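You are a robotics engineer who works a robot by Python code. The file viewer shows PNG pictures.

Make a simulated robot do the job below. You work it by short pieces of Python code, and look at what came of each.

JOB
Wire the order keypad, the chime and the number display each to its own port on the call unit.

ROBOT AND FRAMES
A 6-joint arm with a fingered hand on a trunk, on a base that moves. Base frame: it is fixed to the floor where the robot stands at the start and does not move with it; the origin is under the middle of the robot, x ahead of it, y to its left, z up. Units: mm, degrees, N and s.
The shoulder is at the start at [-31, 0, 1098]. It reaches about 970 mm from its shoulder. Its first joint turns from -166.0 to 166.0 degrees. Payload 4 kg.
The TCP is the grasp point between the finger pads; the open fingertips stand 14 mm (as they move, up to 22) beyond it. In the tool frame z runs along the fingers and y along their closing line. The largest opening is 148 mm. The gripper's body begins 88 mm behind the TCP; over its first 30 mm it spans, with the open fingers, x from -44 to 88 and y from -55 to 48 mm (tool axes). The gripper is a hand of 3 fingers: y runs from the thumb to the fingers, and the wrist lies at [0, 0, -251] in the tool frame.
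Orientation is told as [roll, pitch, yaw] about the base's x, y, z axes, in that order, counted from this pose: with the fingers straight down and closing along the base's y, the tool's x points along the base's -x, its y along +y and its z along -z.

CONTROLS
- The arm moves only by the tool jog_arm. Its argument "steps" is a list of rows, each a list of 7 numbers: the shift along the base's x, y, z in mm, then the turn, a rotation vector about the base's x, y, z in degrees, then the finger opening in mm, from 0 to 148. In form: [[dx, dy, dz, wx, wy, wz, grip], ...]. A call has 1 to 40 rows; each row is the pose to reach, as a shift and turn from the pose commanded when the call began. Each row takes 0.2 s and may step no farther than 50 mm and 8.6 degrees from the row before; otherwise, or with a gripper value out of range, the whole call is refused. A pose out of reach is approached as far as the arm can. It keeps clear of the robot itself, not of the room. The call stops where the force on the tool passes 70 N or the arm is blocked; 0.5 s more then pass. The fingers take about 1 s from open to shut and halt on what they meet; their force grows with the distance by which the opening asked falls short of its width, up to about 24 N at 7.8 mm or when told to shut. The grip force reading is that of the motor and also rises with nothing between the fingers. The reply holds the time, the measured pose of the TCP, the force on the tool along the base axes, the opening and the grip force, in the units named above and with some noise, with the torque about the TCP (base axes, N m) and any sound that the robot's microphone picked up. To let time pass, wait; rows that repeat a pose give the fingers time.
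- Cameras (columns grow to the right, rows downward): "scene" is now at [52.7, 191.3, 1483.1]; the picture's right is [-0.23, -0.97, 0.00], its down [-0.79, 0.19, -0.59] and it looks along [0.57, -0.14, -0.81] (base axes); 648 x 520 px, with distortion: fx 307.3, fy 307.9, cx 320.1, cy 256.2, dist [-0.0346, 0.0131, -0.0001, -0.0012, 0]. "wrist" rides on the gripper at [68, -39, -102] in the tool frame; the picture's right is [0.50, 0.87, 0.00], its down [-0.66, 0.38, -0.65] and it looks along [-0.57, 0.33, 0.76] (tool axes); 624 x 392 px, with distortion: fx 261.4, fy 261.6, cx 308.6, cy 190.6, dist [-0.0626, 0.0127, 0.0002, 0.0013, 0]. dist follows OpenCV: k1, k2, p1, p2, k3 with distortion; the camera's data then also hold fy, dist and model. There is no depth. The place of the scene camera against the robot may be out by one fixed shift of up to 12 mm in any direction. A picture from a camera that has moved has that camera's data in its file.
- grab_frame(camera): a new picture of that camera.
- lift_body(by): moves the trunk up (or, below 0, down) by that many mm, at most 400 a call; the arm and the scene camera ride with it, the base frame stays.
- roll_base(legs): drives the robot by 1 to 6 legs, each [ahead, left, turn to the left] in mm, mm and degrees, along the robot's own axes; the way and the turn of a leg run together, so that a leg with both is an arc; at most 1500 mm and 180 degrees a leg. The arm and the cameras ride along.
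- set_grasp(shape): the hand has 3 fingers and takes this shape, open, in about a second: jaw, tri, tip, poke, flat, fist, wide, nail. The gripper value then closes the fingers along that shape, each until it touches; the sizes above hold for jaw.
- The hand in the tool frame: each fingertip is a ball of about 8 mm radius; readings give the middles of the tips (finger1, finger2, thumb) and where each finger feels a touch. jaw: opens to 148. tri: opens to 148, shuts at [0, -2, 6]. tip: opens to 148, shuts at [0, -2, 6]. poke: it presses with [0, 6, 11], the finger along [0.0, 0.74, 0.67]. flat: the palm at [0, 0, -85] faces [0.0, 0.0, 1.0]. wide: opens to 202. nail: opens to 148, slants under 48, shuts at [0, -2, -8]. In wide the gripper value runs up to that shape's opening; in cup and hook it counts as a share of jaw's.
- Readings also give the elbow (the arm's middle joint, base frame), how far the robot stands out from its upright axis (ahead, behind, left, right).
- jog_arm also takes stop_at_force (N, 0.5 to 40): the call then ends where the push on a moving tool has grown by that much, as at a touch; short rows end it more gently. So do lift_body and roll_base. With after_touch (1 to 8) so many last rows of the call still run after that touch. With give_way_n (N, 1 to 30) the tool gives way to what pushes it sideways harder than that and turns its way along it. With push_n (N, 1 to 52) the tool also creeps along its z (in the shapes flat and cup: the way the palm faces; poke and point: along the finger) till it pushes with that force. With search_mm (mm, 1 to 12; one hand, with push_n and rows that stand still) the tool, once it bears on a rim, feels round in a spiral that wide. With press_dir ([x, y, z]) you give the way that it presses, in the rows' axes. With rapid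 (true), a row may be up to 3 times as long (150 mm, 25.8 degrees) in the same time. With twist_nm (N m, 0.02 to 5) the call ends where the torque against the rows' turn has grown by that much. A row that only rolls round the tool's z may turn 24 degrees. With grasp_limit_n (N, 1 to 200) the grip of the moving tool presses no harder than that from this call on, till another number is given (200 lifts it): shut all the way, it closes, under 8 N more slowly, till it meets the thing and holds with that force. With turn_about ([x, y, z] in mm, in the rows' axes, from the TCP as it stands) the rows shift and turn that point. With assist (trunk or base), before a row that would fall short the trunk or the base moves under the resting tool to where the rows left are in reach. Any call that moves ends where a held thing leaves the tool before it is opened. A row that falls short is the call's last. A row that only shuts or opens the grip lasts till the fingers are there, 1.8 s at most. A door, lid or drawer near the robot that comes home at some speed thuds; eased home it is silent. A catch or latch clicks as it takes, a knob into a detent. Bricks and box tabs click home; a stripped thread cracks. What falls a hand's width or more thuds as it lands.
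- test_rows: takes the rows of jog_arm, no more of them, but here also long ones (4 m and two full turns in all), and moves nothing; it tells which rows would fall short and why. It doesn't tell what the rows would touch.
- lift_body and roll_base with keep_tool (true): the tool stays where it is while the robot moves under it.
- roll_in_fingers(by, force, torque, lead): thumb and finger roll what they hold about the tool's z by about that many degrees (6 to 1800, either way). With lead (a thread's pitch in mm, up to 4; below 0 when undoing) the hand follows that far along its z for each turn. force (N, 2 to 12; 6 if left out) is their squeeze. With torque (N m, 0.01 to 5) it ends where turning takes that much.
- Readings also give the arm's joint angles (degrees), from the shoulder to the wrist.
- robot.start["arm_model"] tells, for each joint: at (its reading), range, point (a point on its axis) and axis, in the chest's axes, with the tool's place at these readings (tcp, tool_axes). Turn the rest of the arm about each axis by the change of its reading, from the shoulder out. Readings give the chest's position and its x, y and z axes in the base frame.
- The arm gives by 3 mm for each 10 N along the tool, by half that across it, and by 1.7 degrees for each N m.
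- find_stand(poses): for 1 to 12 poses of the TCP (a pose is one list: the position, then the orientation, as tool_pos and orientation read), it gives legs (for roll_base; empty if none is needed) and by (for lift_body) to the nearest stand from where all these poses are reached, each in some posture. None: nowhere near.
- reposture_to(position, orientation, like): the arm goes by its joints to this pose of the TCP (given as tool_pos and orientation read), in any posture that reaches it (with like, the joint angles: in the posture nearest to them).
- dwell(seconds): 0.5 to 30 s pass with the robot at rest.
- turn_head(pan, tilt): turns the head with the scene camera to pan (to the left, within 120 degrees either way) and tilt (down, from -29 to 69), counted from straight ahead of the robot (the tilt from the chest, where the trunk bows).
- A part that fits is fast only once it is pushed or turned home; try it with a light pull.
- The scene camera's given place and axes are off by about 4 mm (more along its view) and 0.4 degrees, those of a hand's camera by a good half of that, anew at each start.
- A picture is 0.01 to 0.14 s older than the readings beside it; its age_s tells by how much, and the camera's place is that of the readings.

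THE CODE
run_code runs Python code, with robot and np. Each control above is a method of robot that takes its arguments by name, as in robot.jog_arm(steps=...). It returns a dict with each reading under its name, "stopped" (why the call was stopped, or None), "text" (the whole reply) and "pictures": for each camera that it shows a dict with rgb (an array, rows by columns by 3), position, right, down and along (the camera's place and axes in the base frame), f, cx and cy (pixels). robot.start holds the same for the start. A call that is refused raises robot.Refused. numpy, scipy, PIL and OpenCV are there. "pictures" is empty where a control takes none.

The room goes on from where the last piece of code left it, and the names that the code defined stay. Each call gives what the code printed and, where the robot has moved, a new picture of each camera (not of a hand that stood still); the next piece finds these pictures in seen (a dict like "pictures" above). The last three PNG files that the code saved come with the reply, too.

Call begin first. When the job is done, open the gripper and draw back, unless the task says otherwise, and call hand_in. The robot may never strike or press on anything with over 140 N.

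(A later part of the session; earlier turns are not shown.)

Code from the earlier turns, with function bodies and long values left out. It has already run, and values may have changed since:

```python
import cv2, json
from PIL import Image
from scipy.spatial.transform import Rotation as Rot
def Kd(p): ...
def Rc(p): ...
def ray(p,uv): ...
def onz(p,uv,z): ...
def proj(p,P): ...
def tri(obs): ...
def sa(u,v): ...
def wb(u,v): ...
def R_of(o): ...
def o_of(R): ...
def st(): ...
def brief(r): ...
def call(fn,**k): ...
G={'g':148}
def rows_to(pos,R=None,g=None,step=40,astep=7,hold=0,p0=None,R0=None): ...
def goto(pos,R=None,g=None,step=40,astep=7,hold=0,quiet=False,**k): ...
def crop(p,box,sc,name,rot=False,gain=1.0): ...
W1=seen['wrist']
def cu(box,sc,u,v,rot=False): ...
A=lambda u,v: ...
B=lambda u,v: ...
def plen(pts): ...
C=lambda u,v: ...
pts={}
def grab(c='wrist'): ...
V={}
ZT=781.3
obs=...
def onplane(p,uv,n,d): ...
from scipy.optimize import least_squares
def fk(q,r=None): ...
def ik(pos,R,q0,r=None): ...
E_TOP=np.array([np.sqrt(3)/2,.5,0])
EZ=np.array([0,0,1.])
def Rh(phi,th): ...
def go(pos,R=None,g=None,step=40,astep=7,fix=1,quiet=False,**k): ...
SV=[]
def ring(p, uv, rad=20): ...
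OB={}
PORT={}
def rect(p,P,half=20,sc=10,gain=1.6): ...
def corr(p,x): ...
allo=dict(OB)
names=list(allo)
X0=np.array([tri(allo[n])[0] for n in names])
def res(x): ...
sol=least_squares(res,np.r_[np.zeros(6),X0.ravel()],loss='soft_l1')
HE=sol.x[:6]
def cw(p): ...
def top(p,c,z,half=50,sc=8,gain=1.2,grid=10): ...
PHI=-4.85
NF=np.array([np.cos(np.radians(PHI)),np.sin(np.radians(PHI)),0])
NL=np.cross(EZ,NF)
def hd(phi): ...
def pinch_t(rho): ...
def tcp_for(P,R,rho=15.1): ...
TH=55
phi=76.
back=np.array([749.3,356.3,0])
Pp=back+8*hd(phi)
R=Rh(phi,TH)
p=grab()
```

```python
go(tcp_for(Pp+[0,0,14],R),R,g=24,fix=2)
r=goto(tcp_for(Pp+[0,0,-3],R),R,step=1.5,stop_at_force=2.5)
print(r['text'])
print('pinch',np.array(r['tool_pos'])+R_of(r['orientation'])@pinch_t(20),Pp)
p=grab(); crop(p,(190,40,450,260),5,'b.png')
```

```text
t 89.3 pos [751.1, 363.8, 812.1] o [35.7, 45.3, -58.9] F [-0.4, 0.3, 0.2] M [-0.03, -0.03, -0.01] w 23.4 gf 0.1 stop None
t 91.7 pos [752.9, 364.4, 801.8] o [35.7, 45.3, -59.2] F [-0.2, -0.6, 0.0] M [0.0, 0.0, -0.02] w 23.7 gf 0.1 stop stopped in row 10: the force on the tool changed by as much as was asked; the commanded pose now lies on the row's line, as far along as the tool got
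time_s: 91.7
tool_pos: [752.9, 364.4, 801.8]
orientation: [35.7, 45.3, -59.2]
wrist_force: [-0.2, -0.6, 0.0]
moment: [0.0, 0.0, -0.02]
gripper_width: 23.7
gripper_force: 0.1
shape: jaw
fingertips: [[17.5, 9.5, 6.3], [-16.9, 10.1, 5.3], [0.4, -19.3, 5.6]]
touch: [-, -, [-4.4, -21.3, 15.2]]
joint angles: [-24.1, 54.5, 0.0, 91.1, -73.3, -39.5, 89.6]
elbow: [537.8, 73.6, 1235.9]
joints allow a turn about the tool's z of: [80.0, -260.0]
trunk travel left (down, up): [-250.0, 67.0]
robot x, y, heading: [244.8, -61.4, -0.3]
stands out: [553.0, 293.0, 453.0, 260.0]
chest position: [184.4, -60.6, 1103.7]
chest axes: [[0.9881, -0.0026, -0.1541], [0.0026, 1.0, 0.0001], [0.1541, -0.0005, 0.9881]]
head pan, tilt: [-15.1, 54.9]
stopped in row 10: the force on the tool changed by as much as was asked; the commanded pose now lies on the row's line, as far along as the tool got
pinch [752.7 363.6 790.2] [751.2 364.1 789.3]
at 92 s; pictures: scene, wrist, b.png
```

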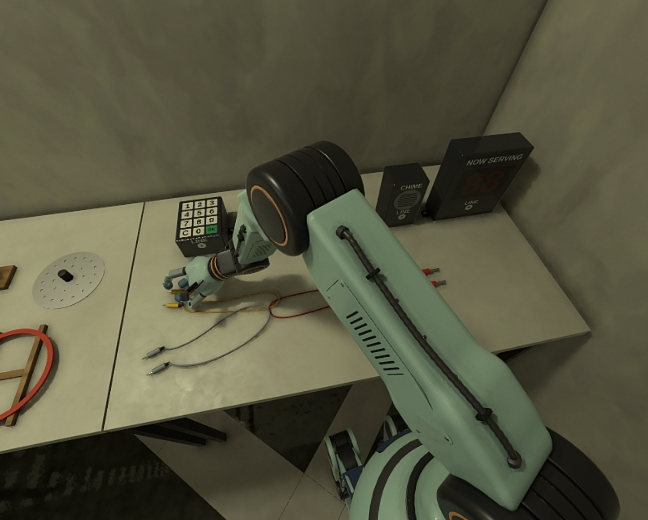

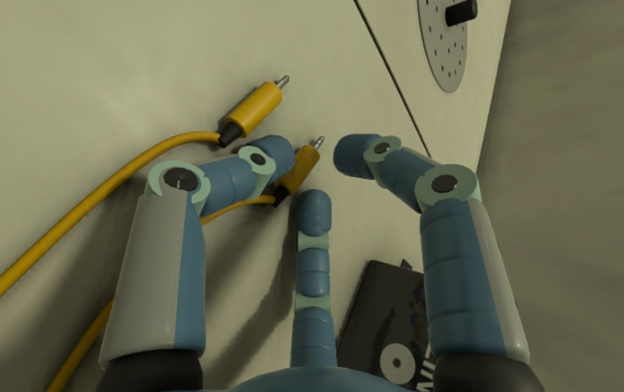

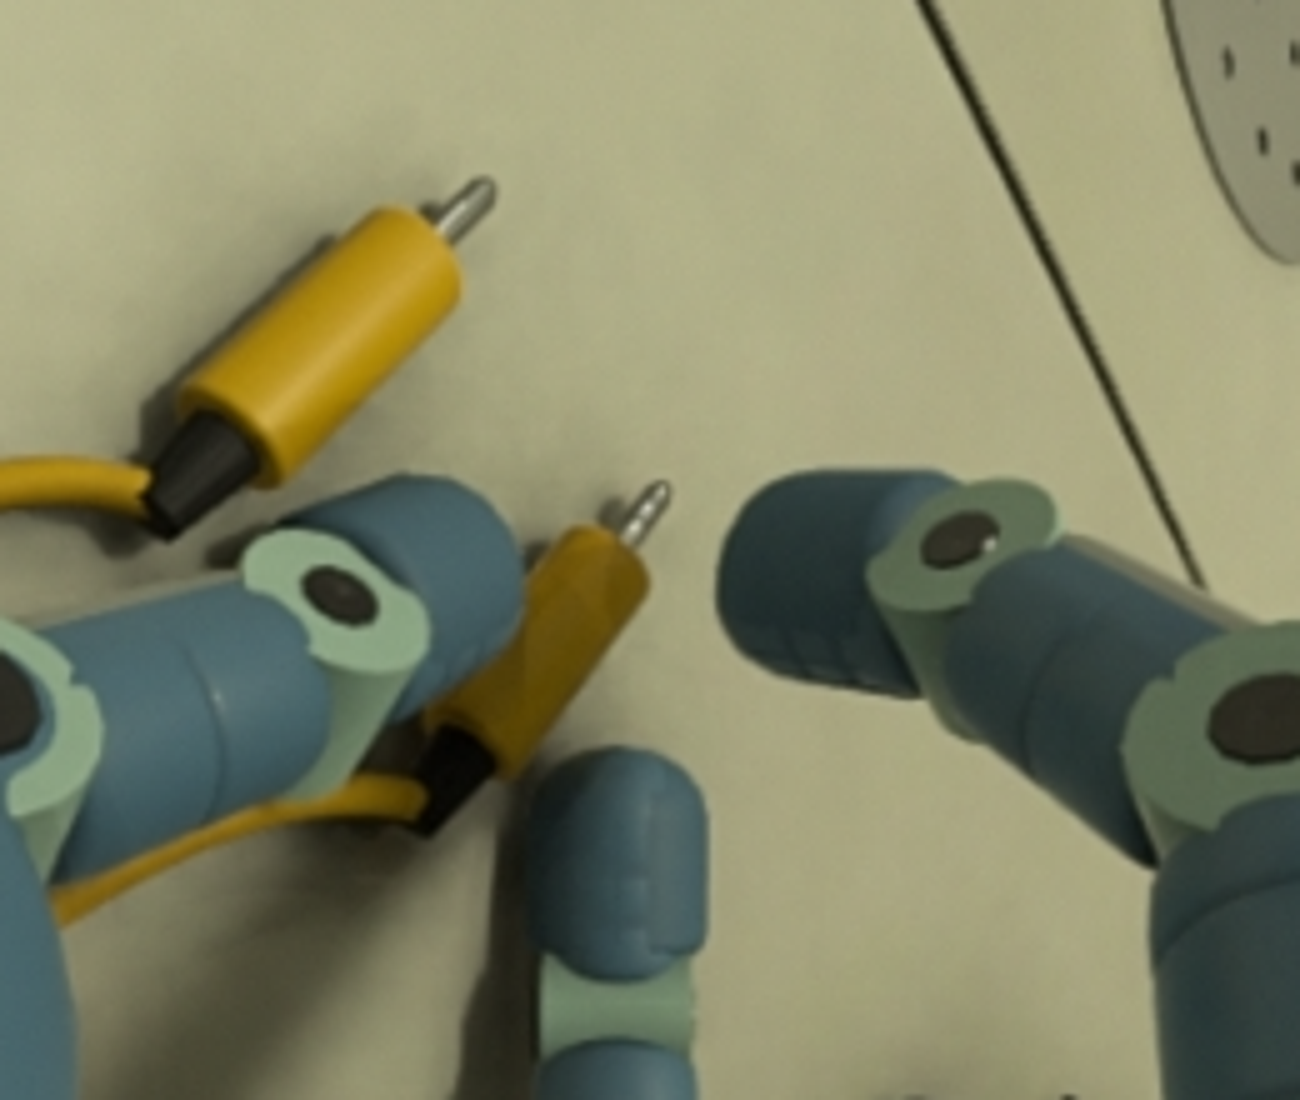

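```python
r=call(robot.jog_arm,steps=[[-1.5,0,0,0,0,0,24],[-1.5,0,-0.7,0,0,0,20],[-1.5,0,-1.5,0,0,0,16],[-1.5,0,-1.5,0,0,0,16]]); brief(r); print(r['fingertips'],r.get('touch'))
r=call(robot.jog_arm,steps=[[0,0,-0.6,0,0,0,0]]*5,grasp_limit_n=12); G['g']=0; brief(r); print(r['fingertips'],r.get('touch'))
r=call(robot.dwell,seconds=.5); print(r['text'])
p=grab(); crop(p,(190,40,450,260),5,'b.png')
```

```text
t 93.3 pos [751.7, 363.0, 799.2] o [35.7, 45.3, -58.5] F [1.2, -0.7, 2.2] M [-0.01, 0.03, 0.01] w 14.0 gf 2.2 stop None
[[7.1, 4.9, 2.9], [-7.2, 6.3, 3.9], [0.4, -13.0, 5.3]] [None, [-7.9, 0.9, 6.3], [-3.6, -8.8, 6.8]]
t 94.6 pos [751.4, 362.6, 799.0] o [35.7, 45.3, -58.6] F [-0.6, -0.2, 2.6] M [0.0, 0.03, 0.01] w 11.0 gf 12.5 stop None
[[3.5, 1.9, 0.8], [-6.0, 7.3, 3.2], [0.7, -10.3, 4.4]] [None, None, [-1.8, -5.8, 5.1]]
time_s: 95.1
tool_pos: [751.4, 362.6, 799.0]
orientation: [35.7, 45.3, -58.6]
wrist_force: [-0.4, -0.1, 2.2]
mean force: [-0.44, -0.48, 2.05]
moment: [0.02, -0.01, -0.01]
gripper_width: 11.0
gripper_force: 11.4
shape: jaw
fingertips: [[3.5, 1.9, 0.8], [-6.0, 7.3, 3.2], [0.7, -10.3, 4.4]]
touch: [-, -, [-2.1, -6.2, 5.0]]
joint angles: [-24.0, 54.8, 0.0, 91.0, -73.8, -39.8, 89.6]
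elbow: [540.1, 71.8, 1235.9]
trunk travel left (down, up): [-250.0, 67.0]
robot x, y, heading: [244.8, -61.4, -0.2]
stands out: [548.0, 293.0, 443.0, 260.0]
chest position: [184.3, -60.7, 1103.7]
chest axes: [[0.9881, -0.0025, -0.154], [0.0026, 1.0, 0.0001], [0.154, -0.0005, 0.9881]]
head pan, tilt: [-15.1, 54.9]
at 95 s; pictures: scene, wrist, b.png
```

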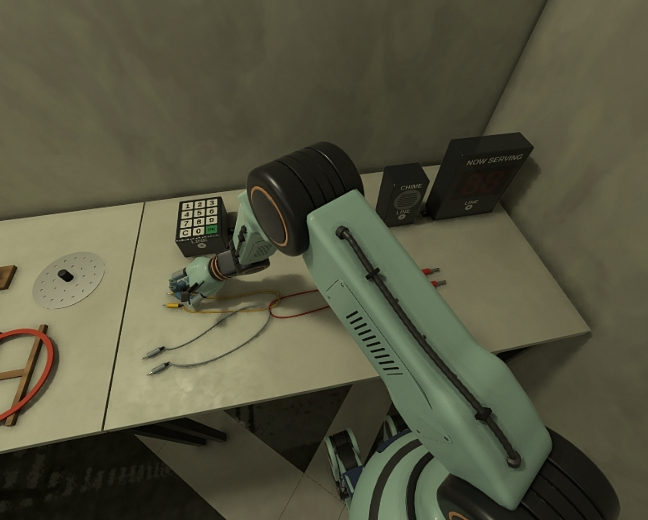

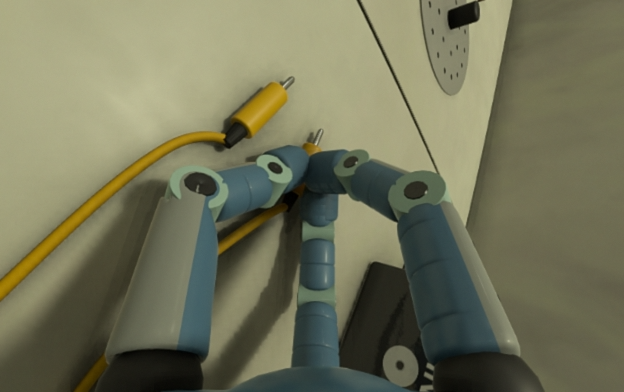

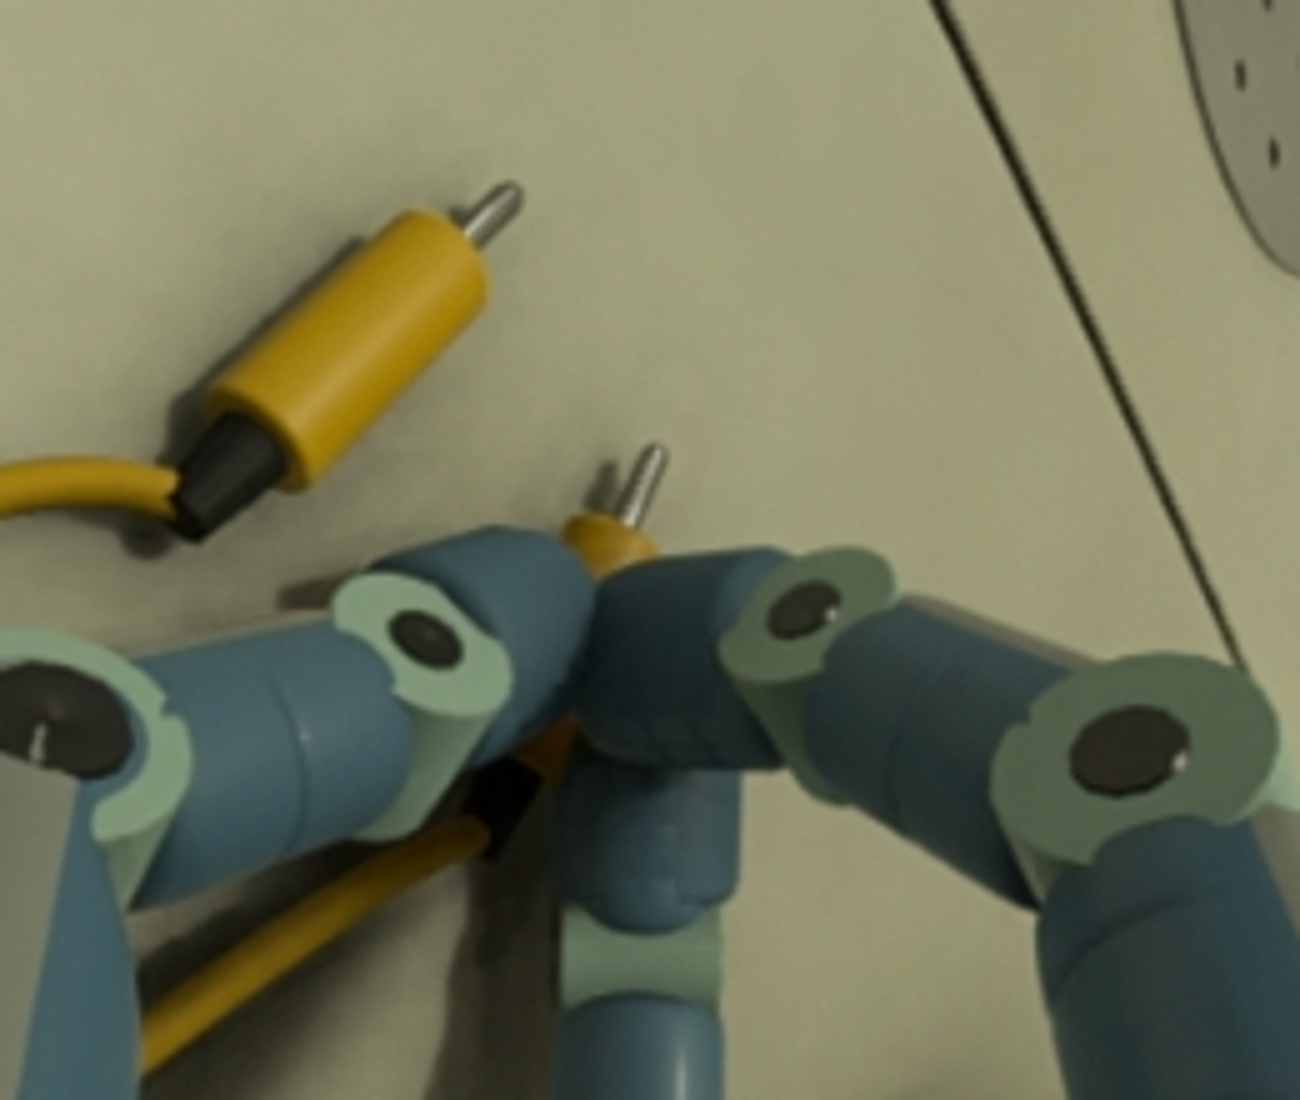

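```python
def tips(r=None):
    r=r or st(); R=R_of(r['orientation']); return np.array(r['tool_pos'])+np.array(r['fingertips'])@R.T
print(tips())
p0=p
r=call(robot.jog_arm,steps=[[0,0,3,0,0,0,0],[0,0,6,0,0,0,0],[0,0,10,0,0,0,0],[0,0,10,0,0,0,0]]); print(r['text'])
p=grab(); crop(p,(190,40,450,260),5,'b.png',gain=1.4)
```

```text
[[752.  365.5 801.8]
 [760.9 362.1 795.9]
 [742.6 365.8 792.8]]
time_s: 96.3
tool_pos: [752.9, 362.8, 805.7]
orientation: [35.7, 45.3, -58.6]
wrist_force: [0.3, 0.7, 0.8]
moment: [0.02, 0.02, 0.02]
gripper_width: 0.0
gripper_force: 11.5
shape: jaw
fingertips: [[6.3, 3.0, 7.0], [-7.5, 3.7, 6.6], [-0.3, -8.7, 7.7]]
joint angles: [-24.0, 53.9, 0.0, 91.4, -74.4, -39.7, 90.3]
elbow: [536.3, 74.4, 1240.0]
joints allow a turn about the tool's z of: [80.0, -260.0]
trunk travel left (down, up): [-250.0, 67.0]
robot x, y, heading: [244.8, -61.4, -0.2]
stands out: [543.0, 293.0, 445.0, 260.0]
chest position: [184.4, -60.6, 1103.8]
chest axes: [[0.9881, -0.0025, -0.1541], [0.0026, 1.0, 0.0], [0.1541, -0.0004, 0.9881]]
head pan, tilt: [-15.1, 54.9]
stopped in row 4: the held thing left the tool; the commanded pose is now the measured one
at 96 s; pictures: scene, wrist, b.png
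```

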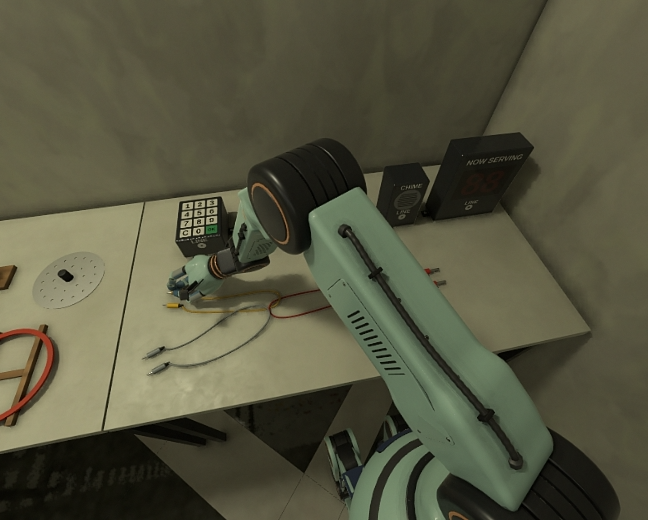

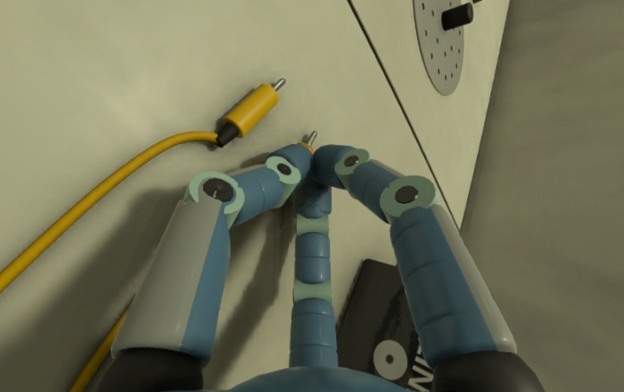

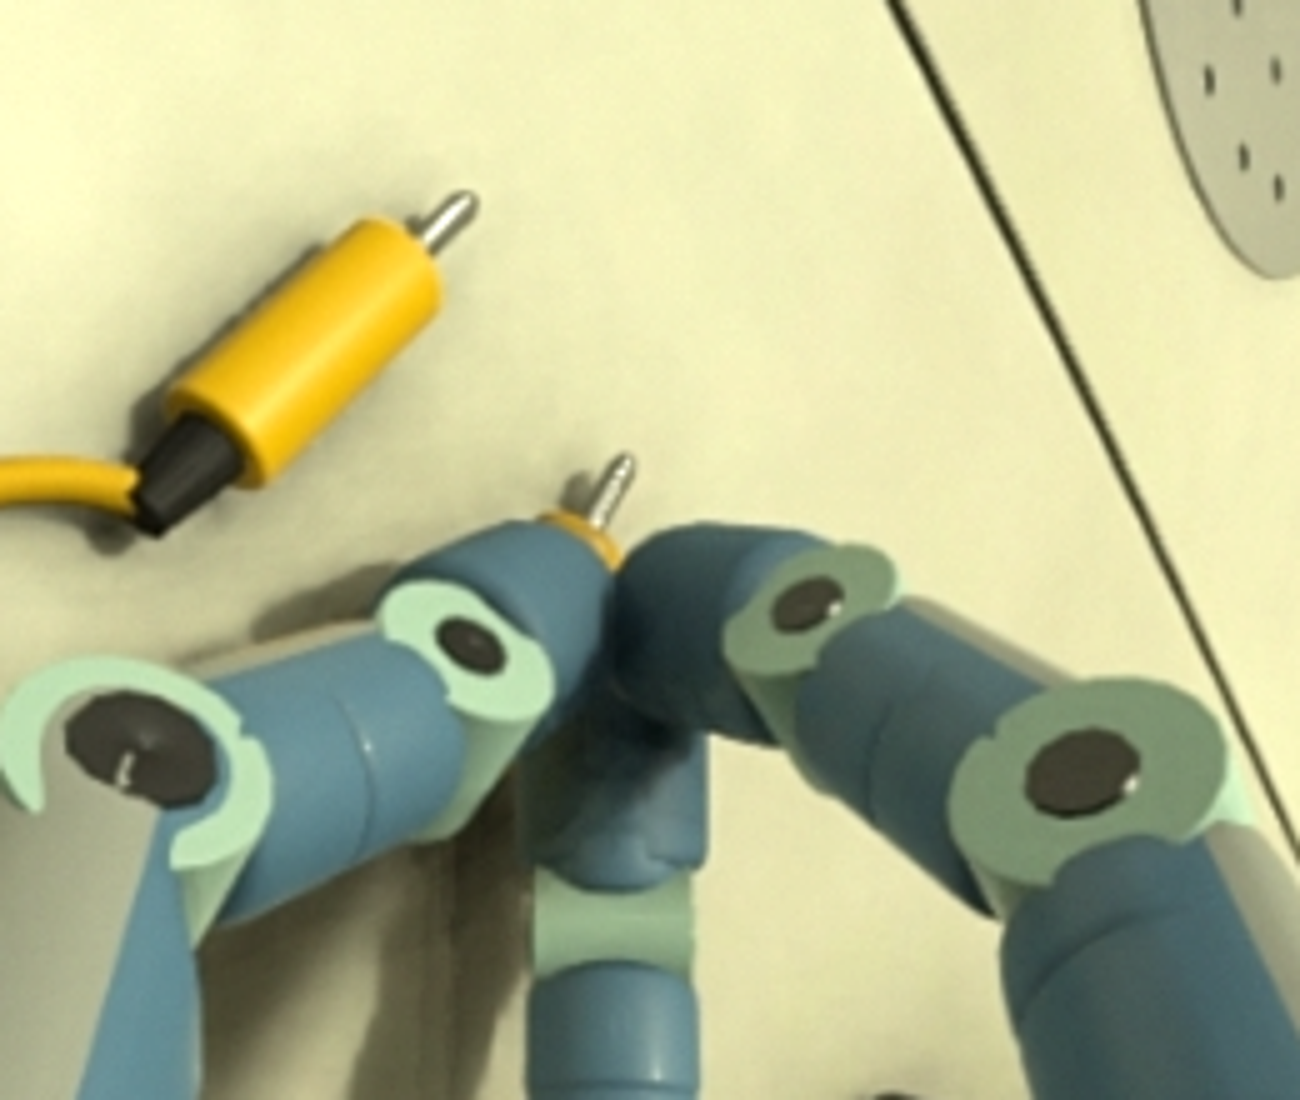

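```python
r=call(robot.jog_arm,steps=[[0,0,3,0,0,0,0],[0,0,10,0,0,0,30],[0,0,20,0,0,0,60]]); G['g']=60
TH=30; R=Rh(76,TH)
print(ik(tcp_for(Pp+[0,0,25],R),R,st()['joint angles']))
go(tcp_for(Pp+[0,0,25],R),R,g=70,fix=1)
call(robot.dwell,seconds=.5); p=grab()
Image.fromarray(top(cw(p),(750,370),ZT+5.4)).save('a.png')
```

```text
(array([ -31.1,   49.2,    0. ,   81.4, -139.4,  -26. ,  159.4]), 0.0)
t 99.4 pos [752.5, 367.2, 823.5] o [15.7, 25.6, -70.6] F [-0.3, 0.0, 0.0] M [-0.02, -0.01, 0.02] w 69.7 gf 0.0 stop None
at 100 s; pictures: scene, wrist, a.png
```

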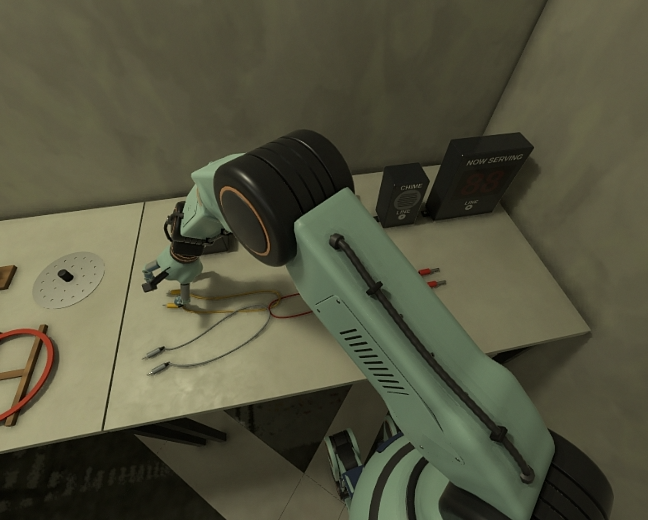

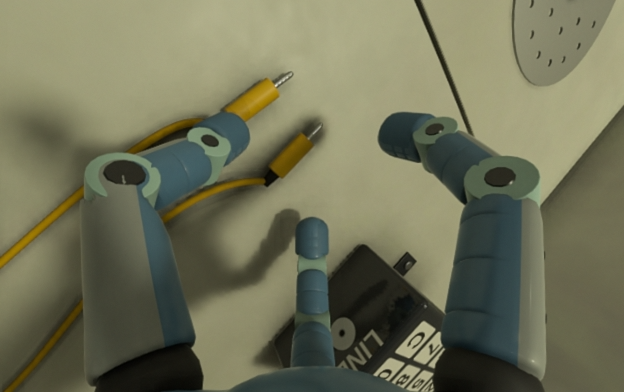

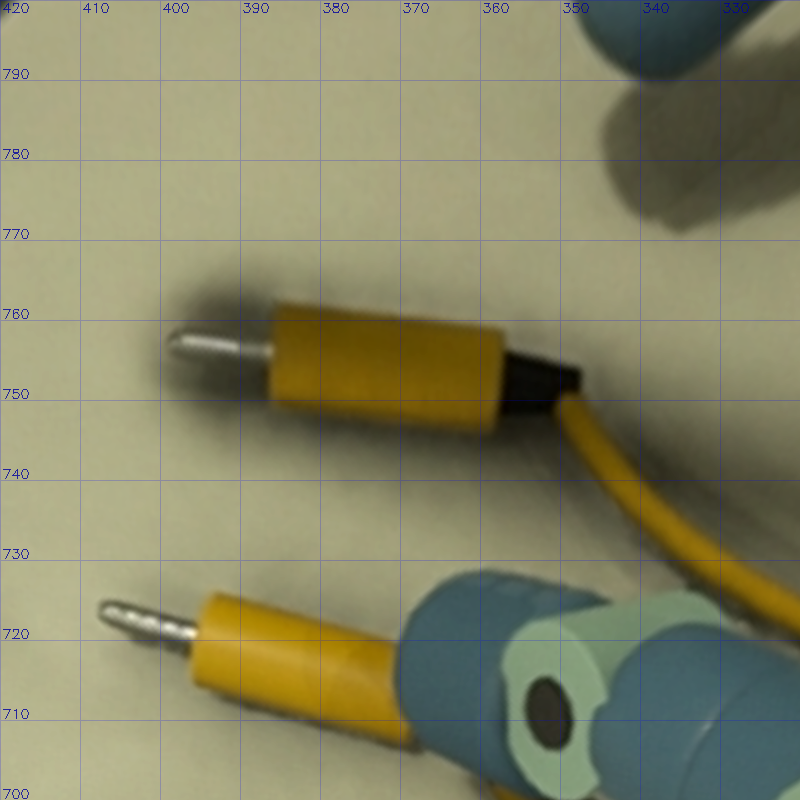

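```python
phi=83.3; Pp=np.array([752.6,357.7,0])+5*hd(phi); Pp[2]=ZT+8.9
R=Rh(phi,TH)
print(ik(tcp_for(Pp,R),R,st()['joint angles']))
go(tcp_for(Pp+[0,0,14],R),R,g=23,fix=2)
go(tcp_for(Pp+[0,0,7],R),R,g=23,fix=2)
r=goto(tcp_for(Pp+[0,0,-4],R),R,step=1.2,stop_at_force=3)
def show(r=None):
    r=r or st(); print(' tips',(tips(r)-[0,0,ZT]).round(1).tolist(),'tool',r['fingertips'],'touch',r.get('touch'))
show()
r=call(robot.jog_arm,steps=[[0,0,-1.5,0,0,0,19]]*3); brief(r); show()
r=call(robot.jog_arm,steps=[[0,0,-1.0,0,0,0,15]]*3); brief(r); show()
p=grab(); crop(p,(190,40,450,260),5,'b.png',gain=1.4)
```

```text
(array([ -29.8,   53.3,    0. ,   76.9, -138.5,  -30.6,  151.3]), 0.0)
t 102.2 pos [752.9, 365.3, 814.3] o [15.6, 25.7, -63.2] F [0.3, -0.8, 0.2] M [-0.03, 0.01, 0.01] w 22.7 gf 0.1 stop None
t 104.0 pos [751.7, 367.3, 805.5] o [16.0, 25.9, -62.5] F [0.3, -0.2, -0.2] M [0.0, -0.01, -0.03] w 22.7 gf 0.1 stop None
t 106.3 pos [753.2, 366.7, 801.1] o [15.9, 25.6, -63.1] F [0.8, 0.7, 1.4] M [-0.01, 0.06, 0.04] w 22.3 gf 0.1 stop stopped in row 9: the force on the tool changed by as much as was asked; the commanded pose now lies on the row's line, as far along as the tool got
 tips [[755.2, 386.3, 24.0], [768.5, 358.2, 9.5], [735.7, 363.1, 9.7]] tool [[16.8, 9.3, 6.2], [-17.5, 8.6, 5.6], [-0.1, -19.6, 6.0]] touch [None, None, [-4.5, -20.0, 15.4]]
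t 107.3 pos [753.2, 366.9, 799.1] o [15.9, 25.6, -63.1] F [0.2, 0.2, 2.4] M [-0.01, 0.02, 0.01] w 17.4 gf 0.1 stop None
 tips [[755.0, 385.7, 21.4], [768.1, 360.8, 7.9], [740.2, 364.5, 9.1]] tool [[15.9, 8.7, 6.3], [-15.3, 9.1, 6.4], [-0.4, -14.8, 5.6]] touch [None, [-15.2, 3.9, 14.7], [-5.5, -18.5, 14.7]]
t 108.4 pos [753.4, 366.8, 798.5] o [16.0, 25.6, -63.1] F [-0.3, 0.8, 3.8] M [0.02, -0.02, 0.01] w 16.9 gf 4.7 stop None
 tips [[755.9, 381.6, 19.8], [763.4, 362.2, 12.3], [742.2, 364.5, 10.6]] tool [[12.0, 7.8, 5.2], [-9.9, 6.4, 2.6], [-0.1, -12.6, 3.9]] touch [[11.5, 5.7, 14.2], [-8.8, 0.6, 5.4], [-3.3, -7.8, 6.2]]
at 108 s; pictures: scene, wrist, b.png
```

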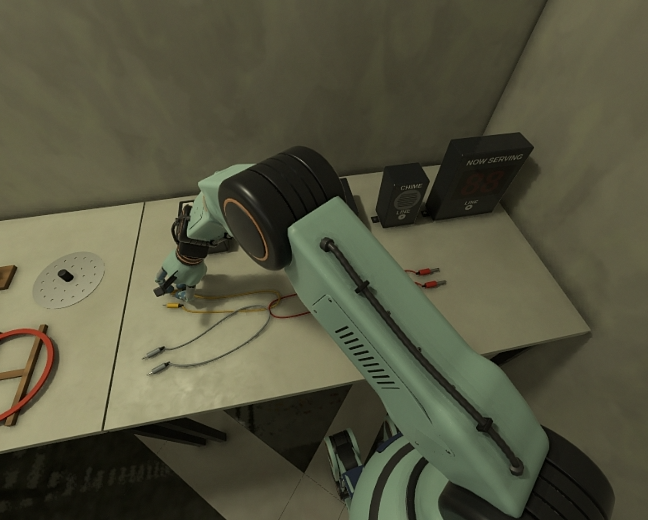

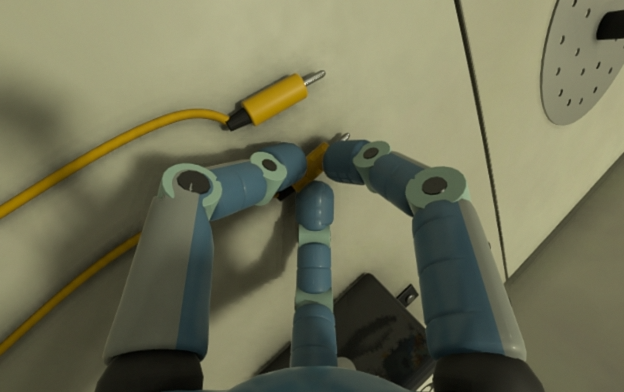

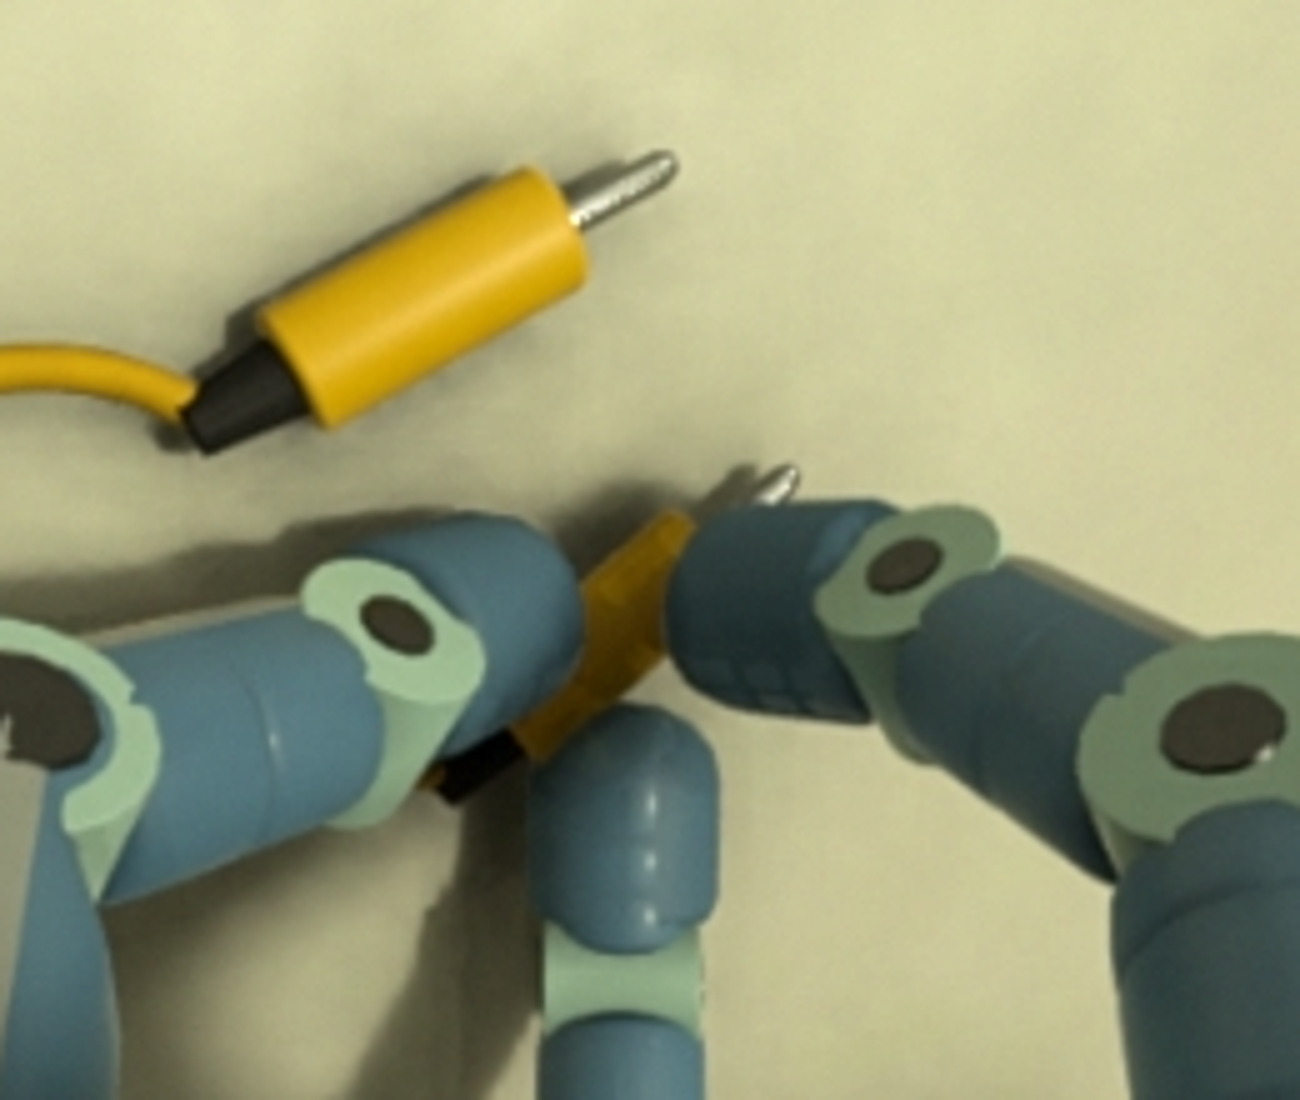

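```python
def touchw(r=None):
    r=r or st(); R=R_of(r['orientation']); return [None if t is None else (np.array(r['tool_pos'])+R@np.array(t)-[0,0,ZT]).round(1).tolist() for t in (r.get('touch') or [])]
print(touchw())
r=call(robot.jog_arm,steps=[[0,0,-1.0,0,0,0,12]]*3); brief(r); show(); print(touchw()); G['g']=12
ims=[grab()['rgb']]
for i in range(3):
    r=call(robot.jog_arm,steps=[[0,0,2,0,0,0,12],[0,0,4,0,0,0,12],[0,0,4,0,0,0,12]]); brief(r); show(); ims.append(grab()['rgb'])
    if r['stopped']: break
ims=[cv2.resize(np.clip(i[80:240,210:420]*1.5,0,255).astype(np.uint8),None,fx=4,fy=4,interpolation=cv2.INTER_CUBIC) for i in ims]
while len(ims)<4: ims.append(ims[-1]*0)
Image.fromarray(np.vstack([np.hstack(ims[:2]),np.hstack(ims[2:4])])).save('b.png')
```

```text
[[754.7, 385.0, 11.3], [757.8, 362.6, 8.9], [748.0, 364.7, 8.5]]
t 109.5 pos [754.0, 365.3, 799.5] o [16.2, 25.7, -63.0] F [-2.0, 0.8, 7.5] M [0.06, -0.03, -0.01] w 14.3 gf 4.8 stop None
 tips [[754.3, 377.2, 20.2], [762.7, 362.1, 12.7], [743.3, 363.0, 12.6]] tool [[10.3, 4.7, 4.2], [-8.5, 5.5, 3.7], [0.1, -11.9, 3.1]] touch [[8.3, 3.7, 13.2], [-7.9, 0.9, 6.9], [-3.8, -7.8, 6.5]]
[[754.8, 379.7, 11.3], [758.5, 362.7, 9.0], [748.8, 362.9, 9.0]]
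t 110.4 pos [753.1, 364.8, 799.5] o [15.9, 25.7, -63.1] F [0.8, 0.9, 2.9] M [0.01, -0.01, 0.02] w 13.3 gf 4.9 stop None
 tips [[753.9, 373.8, 19.8], [761.8, 360.8, 11.8], [742.7, 362.8, 12.1]] tool [[7.6, 4.1, 3.1], [-9.5, 5.0, 4.1], [0.0, -11.6, 3.7]] touch [None, [-9.1, 0.5, 8.1], [-4.1, -7.5, 7.2]]
t 111.5 pos [753.4, 366.6, 803.4] o [15.9, 25.7, -63.1] F [-0.7, 0.6, 0.3] M [0.02, 0.0, 0.02] w 11.3 gf 0.2 stop None
 tips [[755.0, 377.8, 24.1], [762.0, 363.1, 15.7], [744.0, 365.2, 14.6]] tool [[9.2, 5.6, 3.9], [-9.1, 5.1, 4.3], [-0.6, -10.9, 5.3]] touch None
t 112.1 pos [753.5, 366.6, 803.3] o [15.9, 25.7, -63.1] F [-0.8, 1.2, -0.3] M [0.03, 0.01, 0.03] w 13.2 gf 0.1 stop stopped in row 1: the held thing left the tool; the commanded pose is now the measured one
 tips [[754.5, 380.9, 24.0], [764.8, 362.8, 13.3], [741.2, 365.4, 13.1]] tool [[12.0, 6.1, 5.4], [-11.4, 6.9, 6.3], [0.2, -13.8, 6.4]] touch None
at 112 s; pictures: scene, wrist, b.png
```

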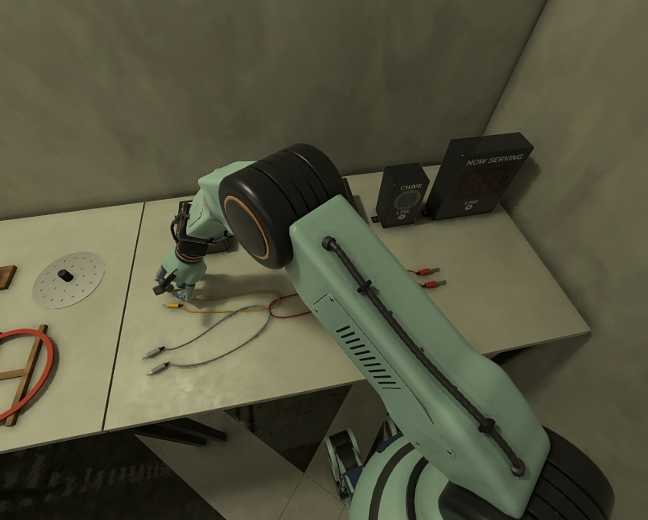

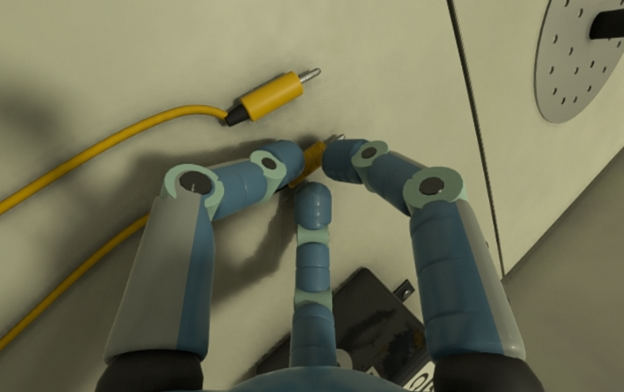

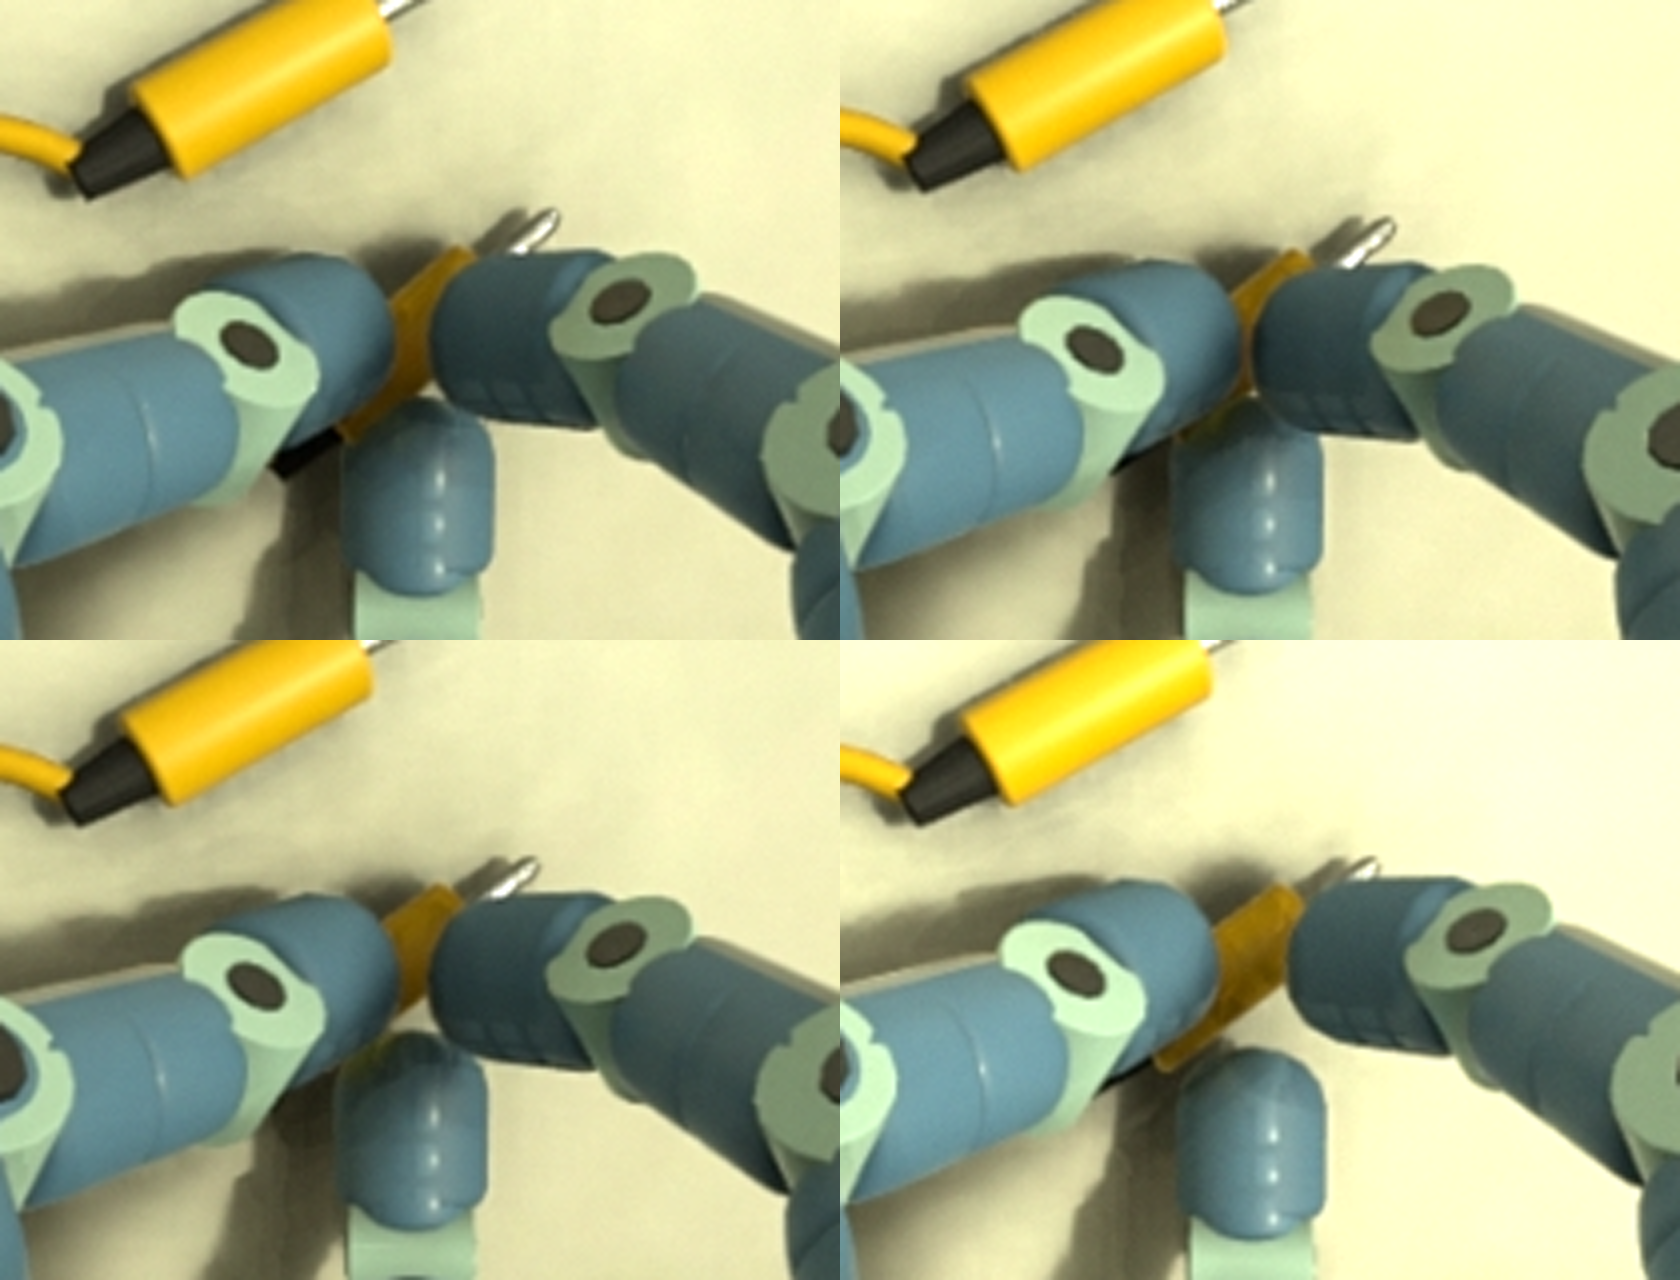

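```python
r=call(robot.jog_arm,steps=[[0,0,5,0,0,0,25],[0,0,30,0,0,0,40],[0,0,70,0,0,0,40],[0,0,110,0,0,0,40]]); G['g']=40
go([700,320,940],fix=0)
def Rv(a): return Rh(a,0)   # finger1 points at heading a
for a in (23,53,83,113,143,203,-37,-97):
    print(a,o_of(Rv(a)),ik(np.array([740,350,800]),Rv(a),[-35,50,0,60,0,60,-90+35-(a-150)]))
print(st()['joint angles'])
```

```text
t 114.5 pos [701.9, 322.5, 942.8] o [15.9, 25.7, -63.1] F [0.1, 0.3, 0.1] M [0.03, 0.0, 0.0] w 40.8 gf 0.0 stop None
23 [   0.    0. -127.] (array([-38.1,  59.8,   0. ,  57.1,  -6.6,  56.3,  78.2]), 0.0)
53 [  0.   0. -97.] (array([-38.1,  59.8,   0. ,  57.1,  -6.6,  56.3,  48.2]), 0.0)
83 [  0.   0. -67.] (array([-38.1,  59.8,   0. ,  57.1,  -6.6,  56.3,  18.2]), 0.0)
113 [  0.   0. -37.] (array([-38.1,  59.8,   0. ,  57.1,  -6.6,  56.3, -11.8]), 0.0)
143 [ 0.  0. -7.] (array([-38.1,  59.8,   0. ,  57.1,  -6.6,  56.3, -41.8]), 0.0)
203 [ 0.  0. 53.] (array([ -38.1,   59.8,    0. ,   57.1,   -6.6,   56.3, -101.8]), 0.0)
-37 [  0.   0. 173.] (array([-38.1,  59.8,   0. ,  57.1,  -6.6,  56.3, 138.2]), 0.0)
-97 [  0.   0. 113.] (array([-38.1,  59.8,   0. ,  57.1,  -6.6,  56.3, 198.2]), 0.0)
[-29.7, 30.4, 0.0, 95.1, -143.4, -34.4, 156.9]
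at 114 s; pictures: scene, wrist
```

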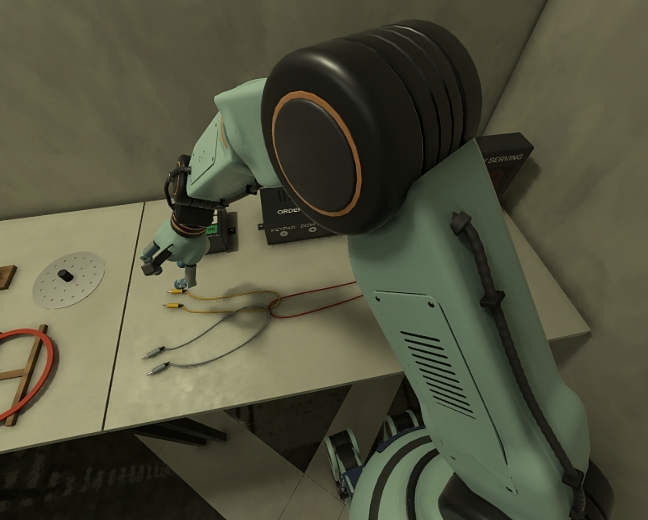

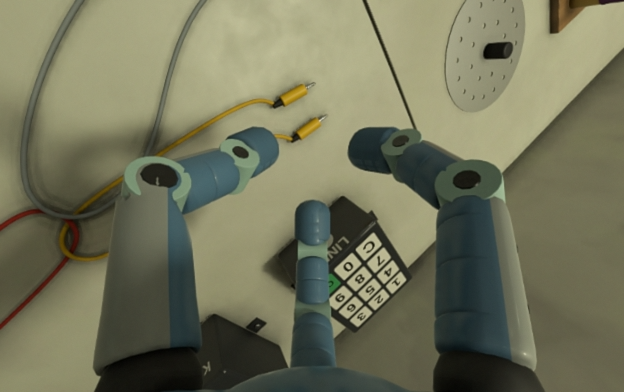

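```python
def repost(pos,R,like):
    q1,e=ik(np.array(pos,float),R,like); assert e<1,(q1,e)
    r=call(robot.reposture_to,position=list(map(float,pos)),orientation=list(map(float,o_of(R))),like=list(map(float,q1))); brief(r); print(r['joint angles']); return r
go([670,300,1000],fix=0)
repost([670,330,1000],Rv(53),[-35,30,0,80,0,60,48])
call(robot.set_grasp,shape='nail'); G['g']=148
go([670,440,830],Rv(53),g=22,fix=1)
r=goto([670,440,770],Rv(53),step=2,stop_at_force=3); print(r['text']); show(); print(touchw())
p=grab(); crop(p,(140,60,490,300),4,'b.png',gain=1.4)
S=grab('scene'); u,v=proj(S,[670,440,790]).astype(int); crop(S,(u-50,v-60,u+50,v+40),10,'a.png',gain=1.4)
```

```text
t 115.5 pos [668.9, 299.4, 997.6] o [15.8, 25.5, -63.1] F [-0.4, 0.0, -0.8] M [-0.01, -0.03, 0.02] w 40.8 gf 0.2 stop None
t 118.9 pos [668.6, 330.4, 999.8] o [-0.1, 0.1, -96.9] F [-0.1, 0.3, 0.3] M [0.02, 0.01, 0.01] w 40.9 gf 0.1 stop None
[-42.6, 33.4, 0.0, 74.7, -6.4, 65.5, 51.5]
t 122.6 pos [669.8, 442.8, 829.7] o [0.1, -0.2, -96.9] F [0.0, -0.7, 0.9] M [0.01, 0.02, -0.03] w 22.7 gf 0.0 stop None
t 128.7 pos [672.2, 439.4, 779.9] o [0.1, 0.4, -96.8] F [0.9, 0.7, -0.5] M [0.0, 0.01, 0.0] w 22.0 gf 0.0 stop stopped in row 28: the force on the tool changed by as much as was asked; the commanded pose now lies on the row's line, as far along as the tool got
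time_s: 128.7
tool_pos: [672.2, 439.4, 779.9]
orientation: [0.1, 0.4, -96.8]
wrist_force: [0.9, 0.7, -0.5]
moment: [0.0, 0.01, 0.0]
gripper_width: 22.0
gripper_force: 0.0
shape: nail
fingertips: [[16.6, 9.3, -8.2], [-16.5, 9.6, -7.5], [-0.3, -19.2, -8.1]]
touch: [-, [-15.2, 7.7, 0.1], -]
joint angles: [-47.4, 64.6, 0.0, 52.4, -7.7, 56.8, 57.9]
elbow: [469.9, 197.2, 1186.4]
joints allow a turn about the tool's z of: [110.0, -230.0]
trunk travel left (down, up): [-250.0, 67.0]
robot x, y, heading: [244.7, -61.4, -0.2]
stands out: [482.0, 293.0, 600.0, 260.0]
chest position: [184.4, -60.6, 1103.7]
chest axes: [[0.988, -0.0025, -0.1541], [0.0026, 1.0, 0.0], [0.1541, -0.0004, 0.9881]]
head pan, tilt: [-15.1, 54.9]
stopped in row 28: the force on the tool changed by as much as was asked; the commanded pose now lies on the row's line, as far along as the tool got
 tips [[683.4, 454.7, 6.9], [679.8, 421.8, 6.0], [653.1, 441.3, 6.7]] tool [[16.6, 9.3, -8.2], [-16.5, 9.6, -7.5], [-0.3, -19.2, -8.1]] touch [None, [-15.2, 7.7, 0.1], None]
[None, [678.0, 423.4, -1.6], None]
at 129 s; pictures: scene, wrist, b.png, a.png
```

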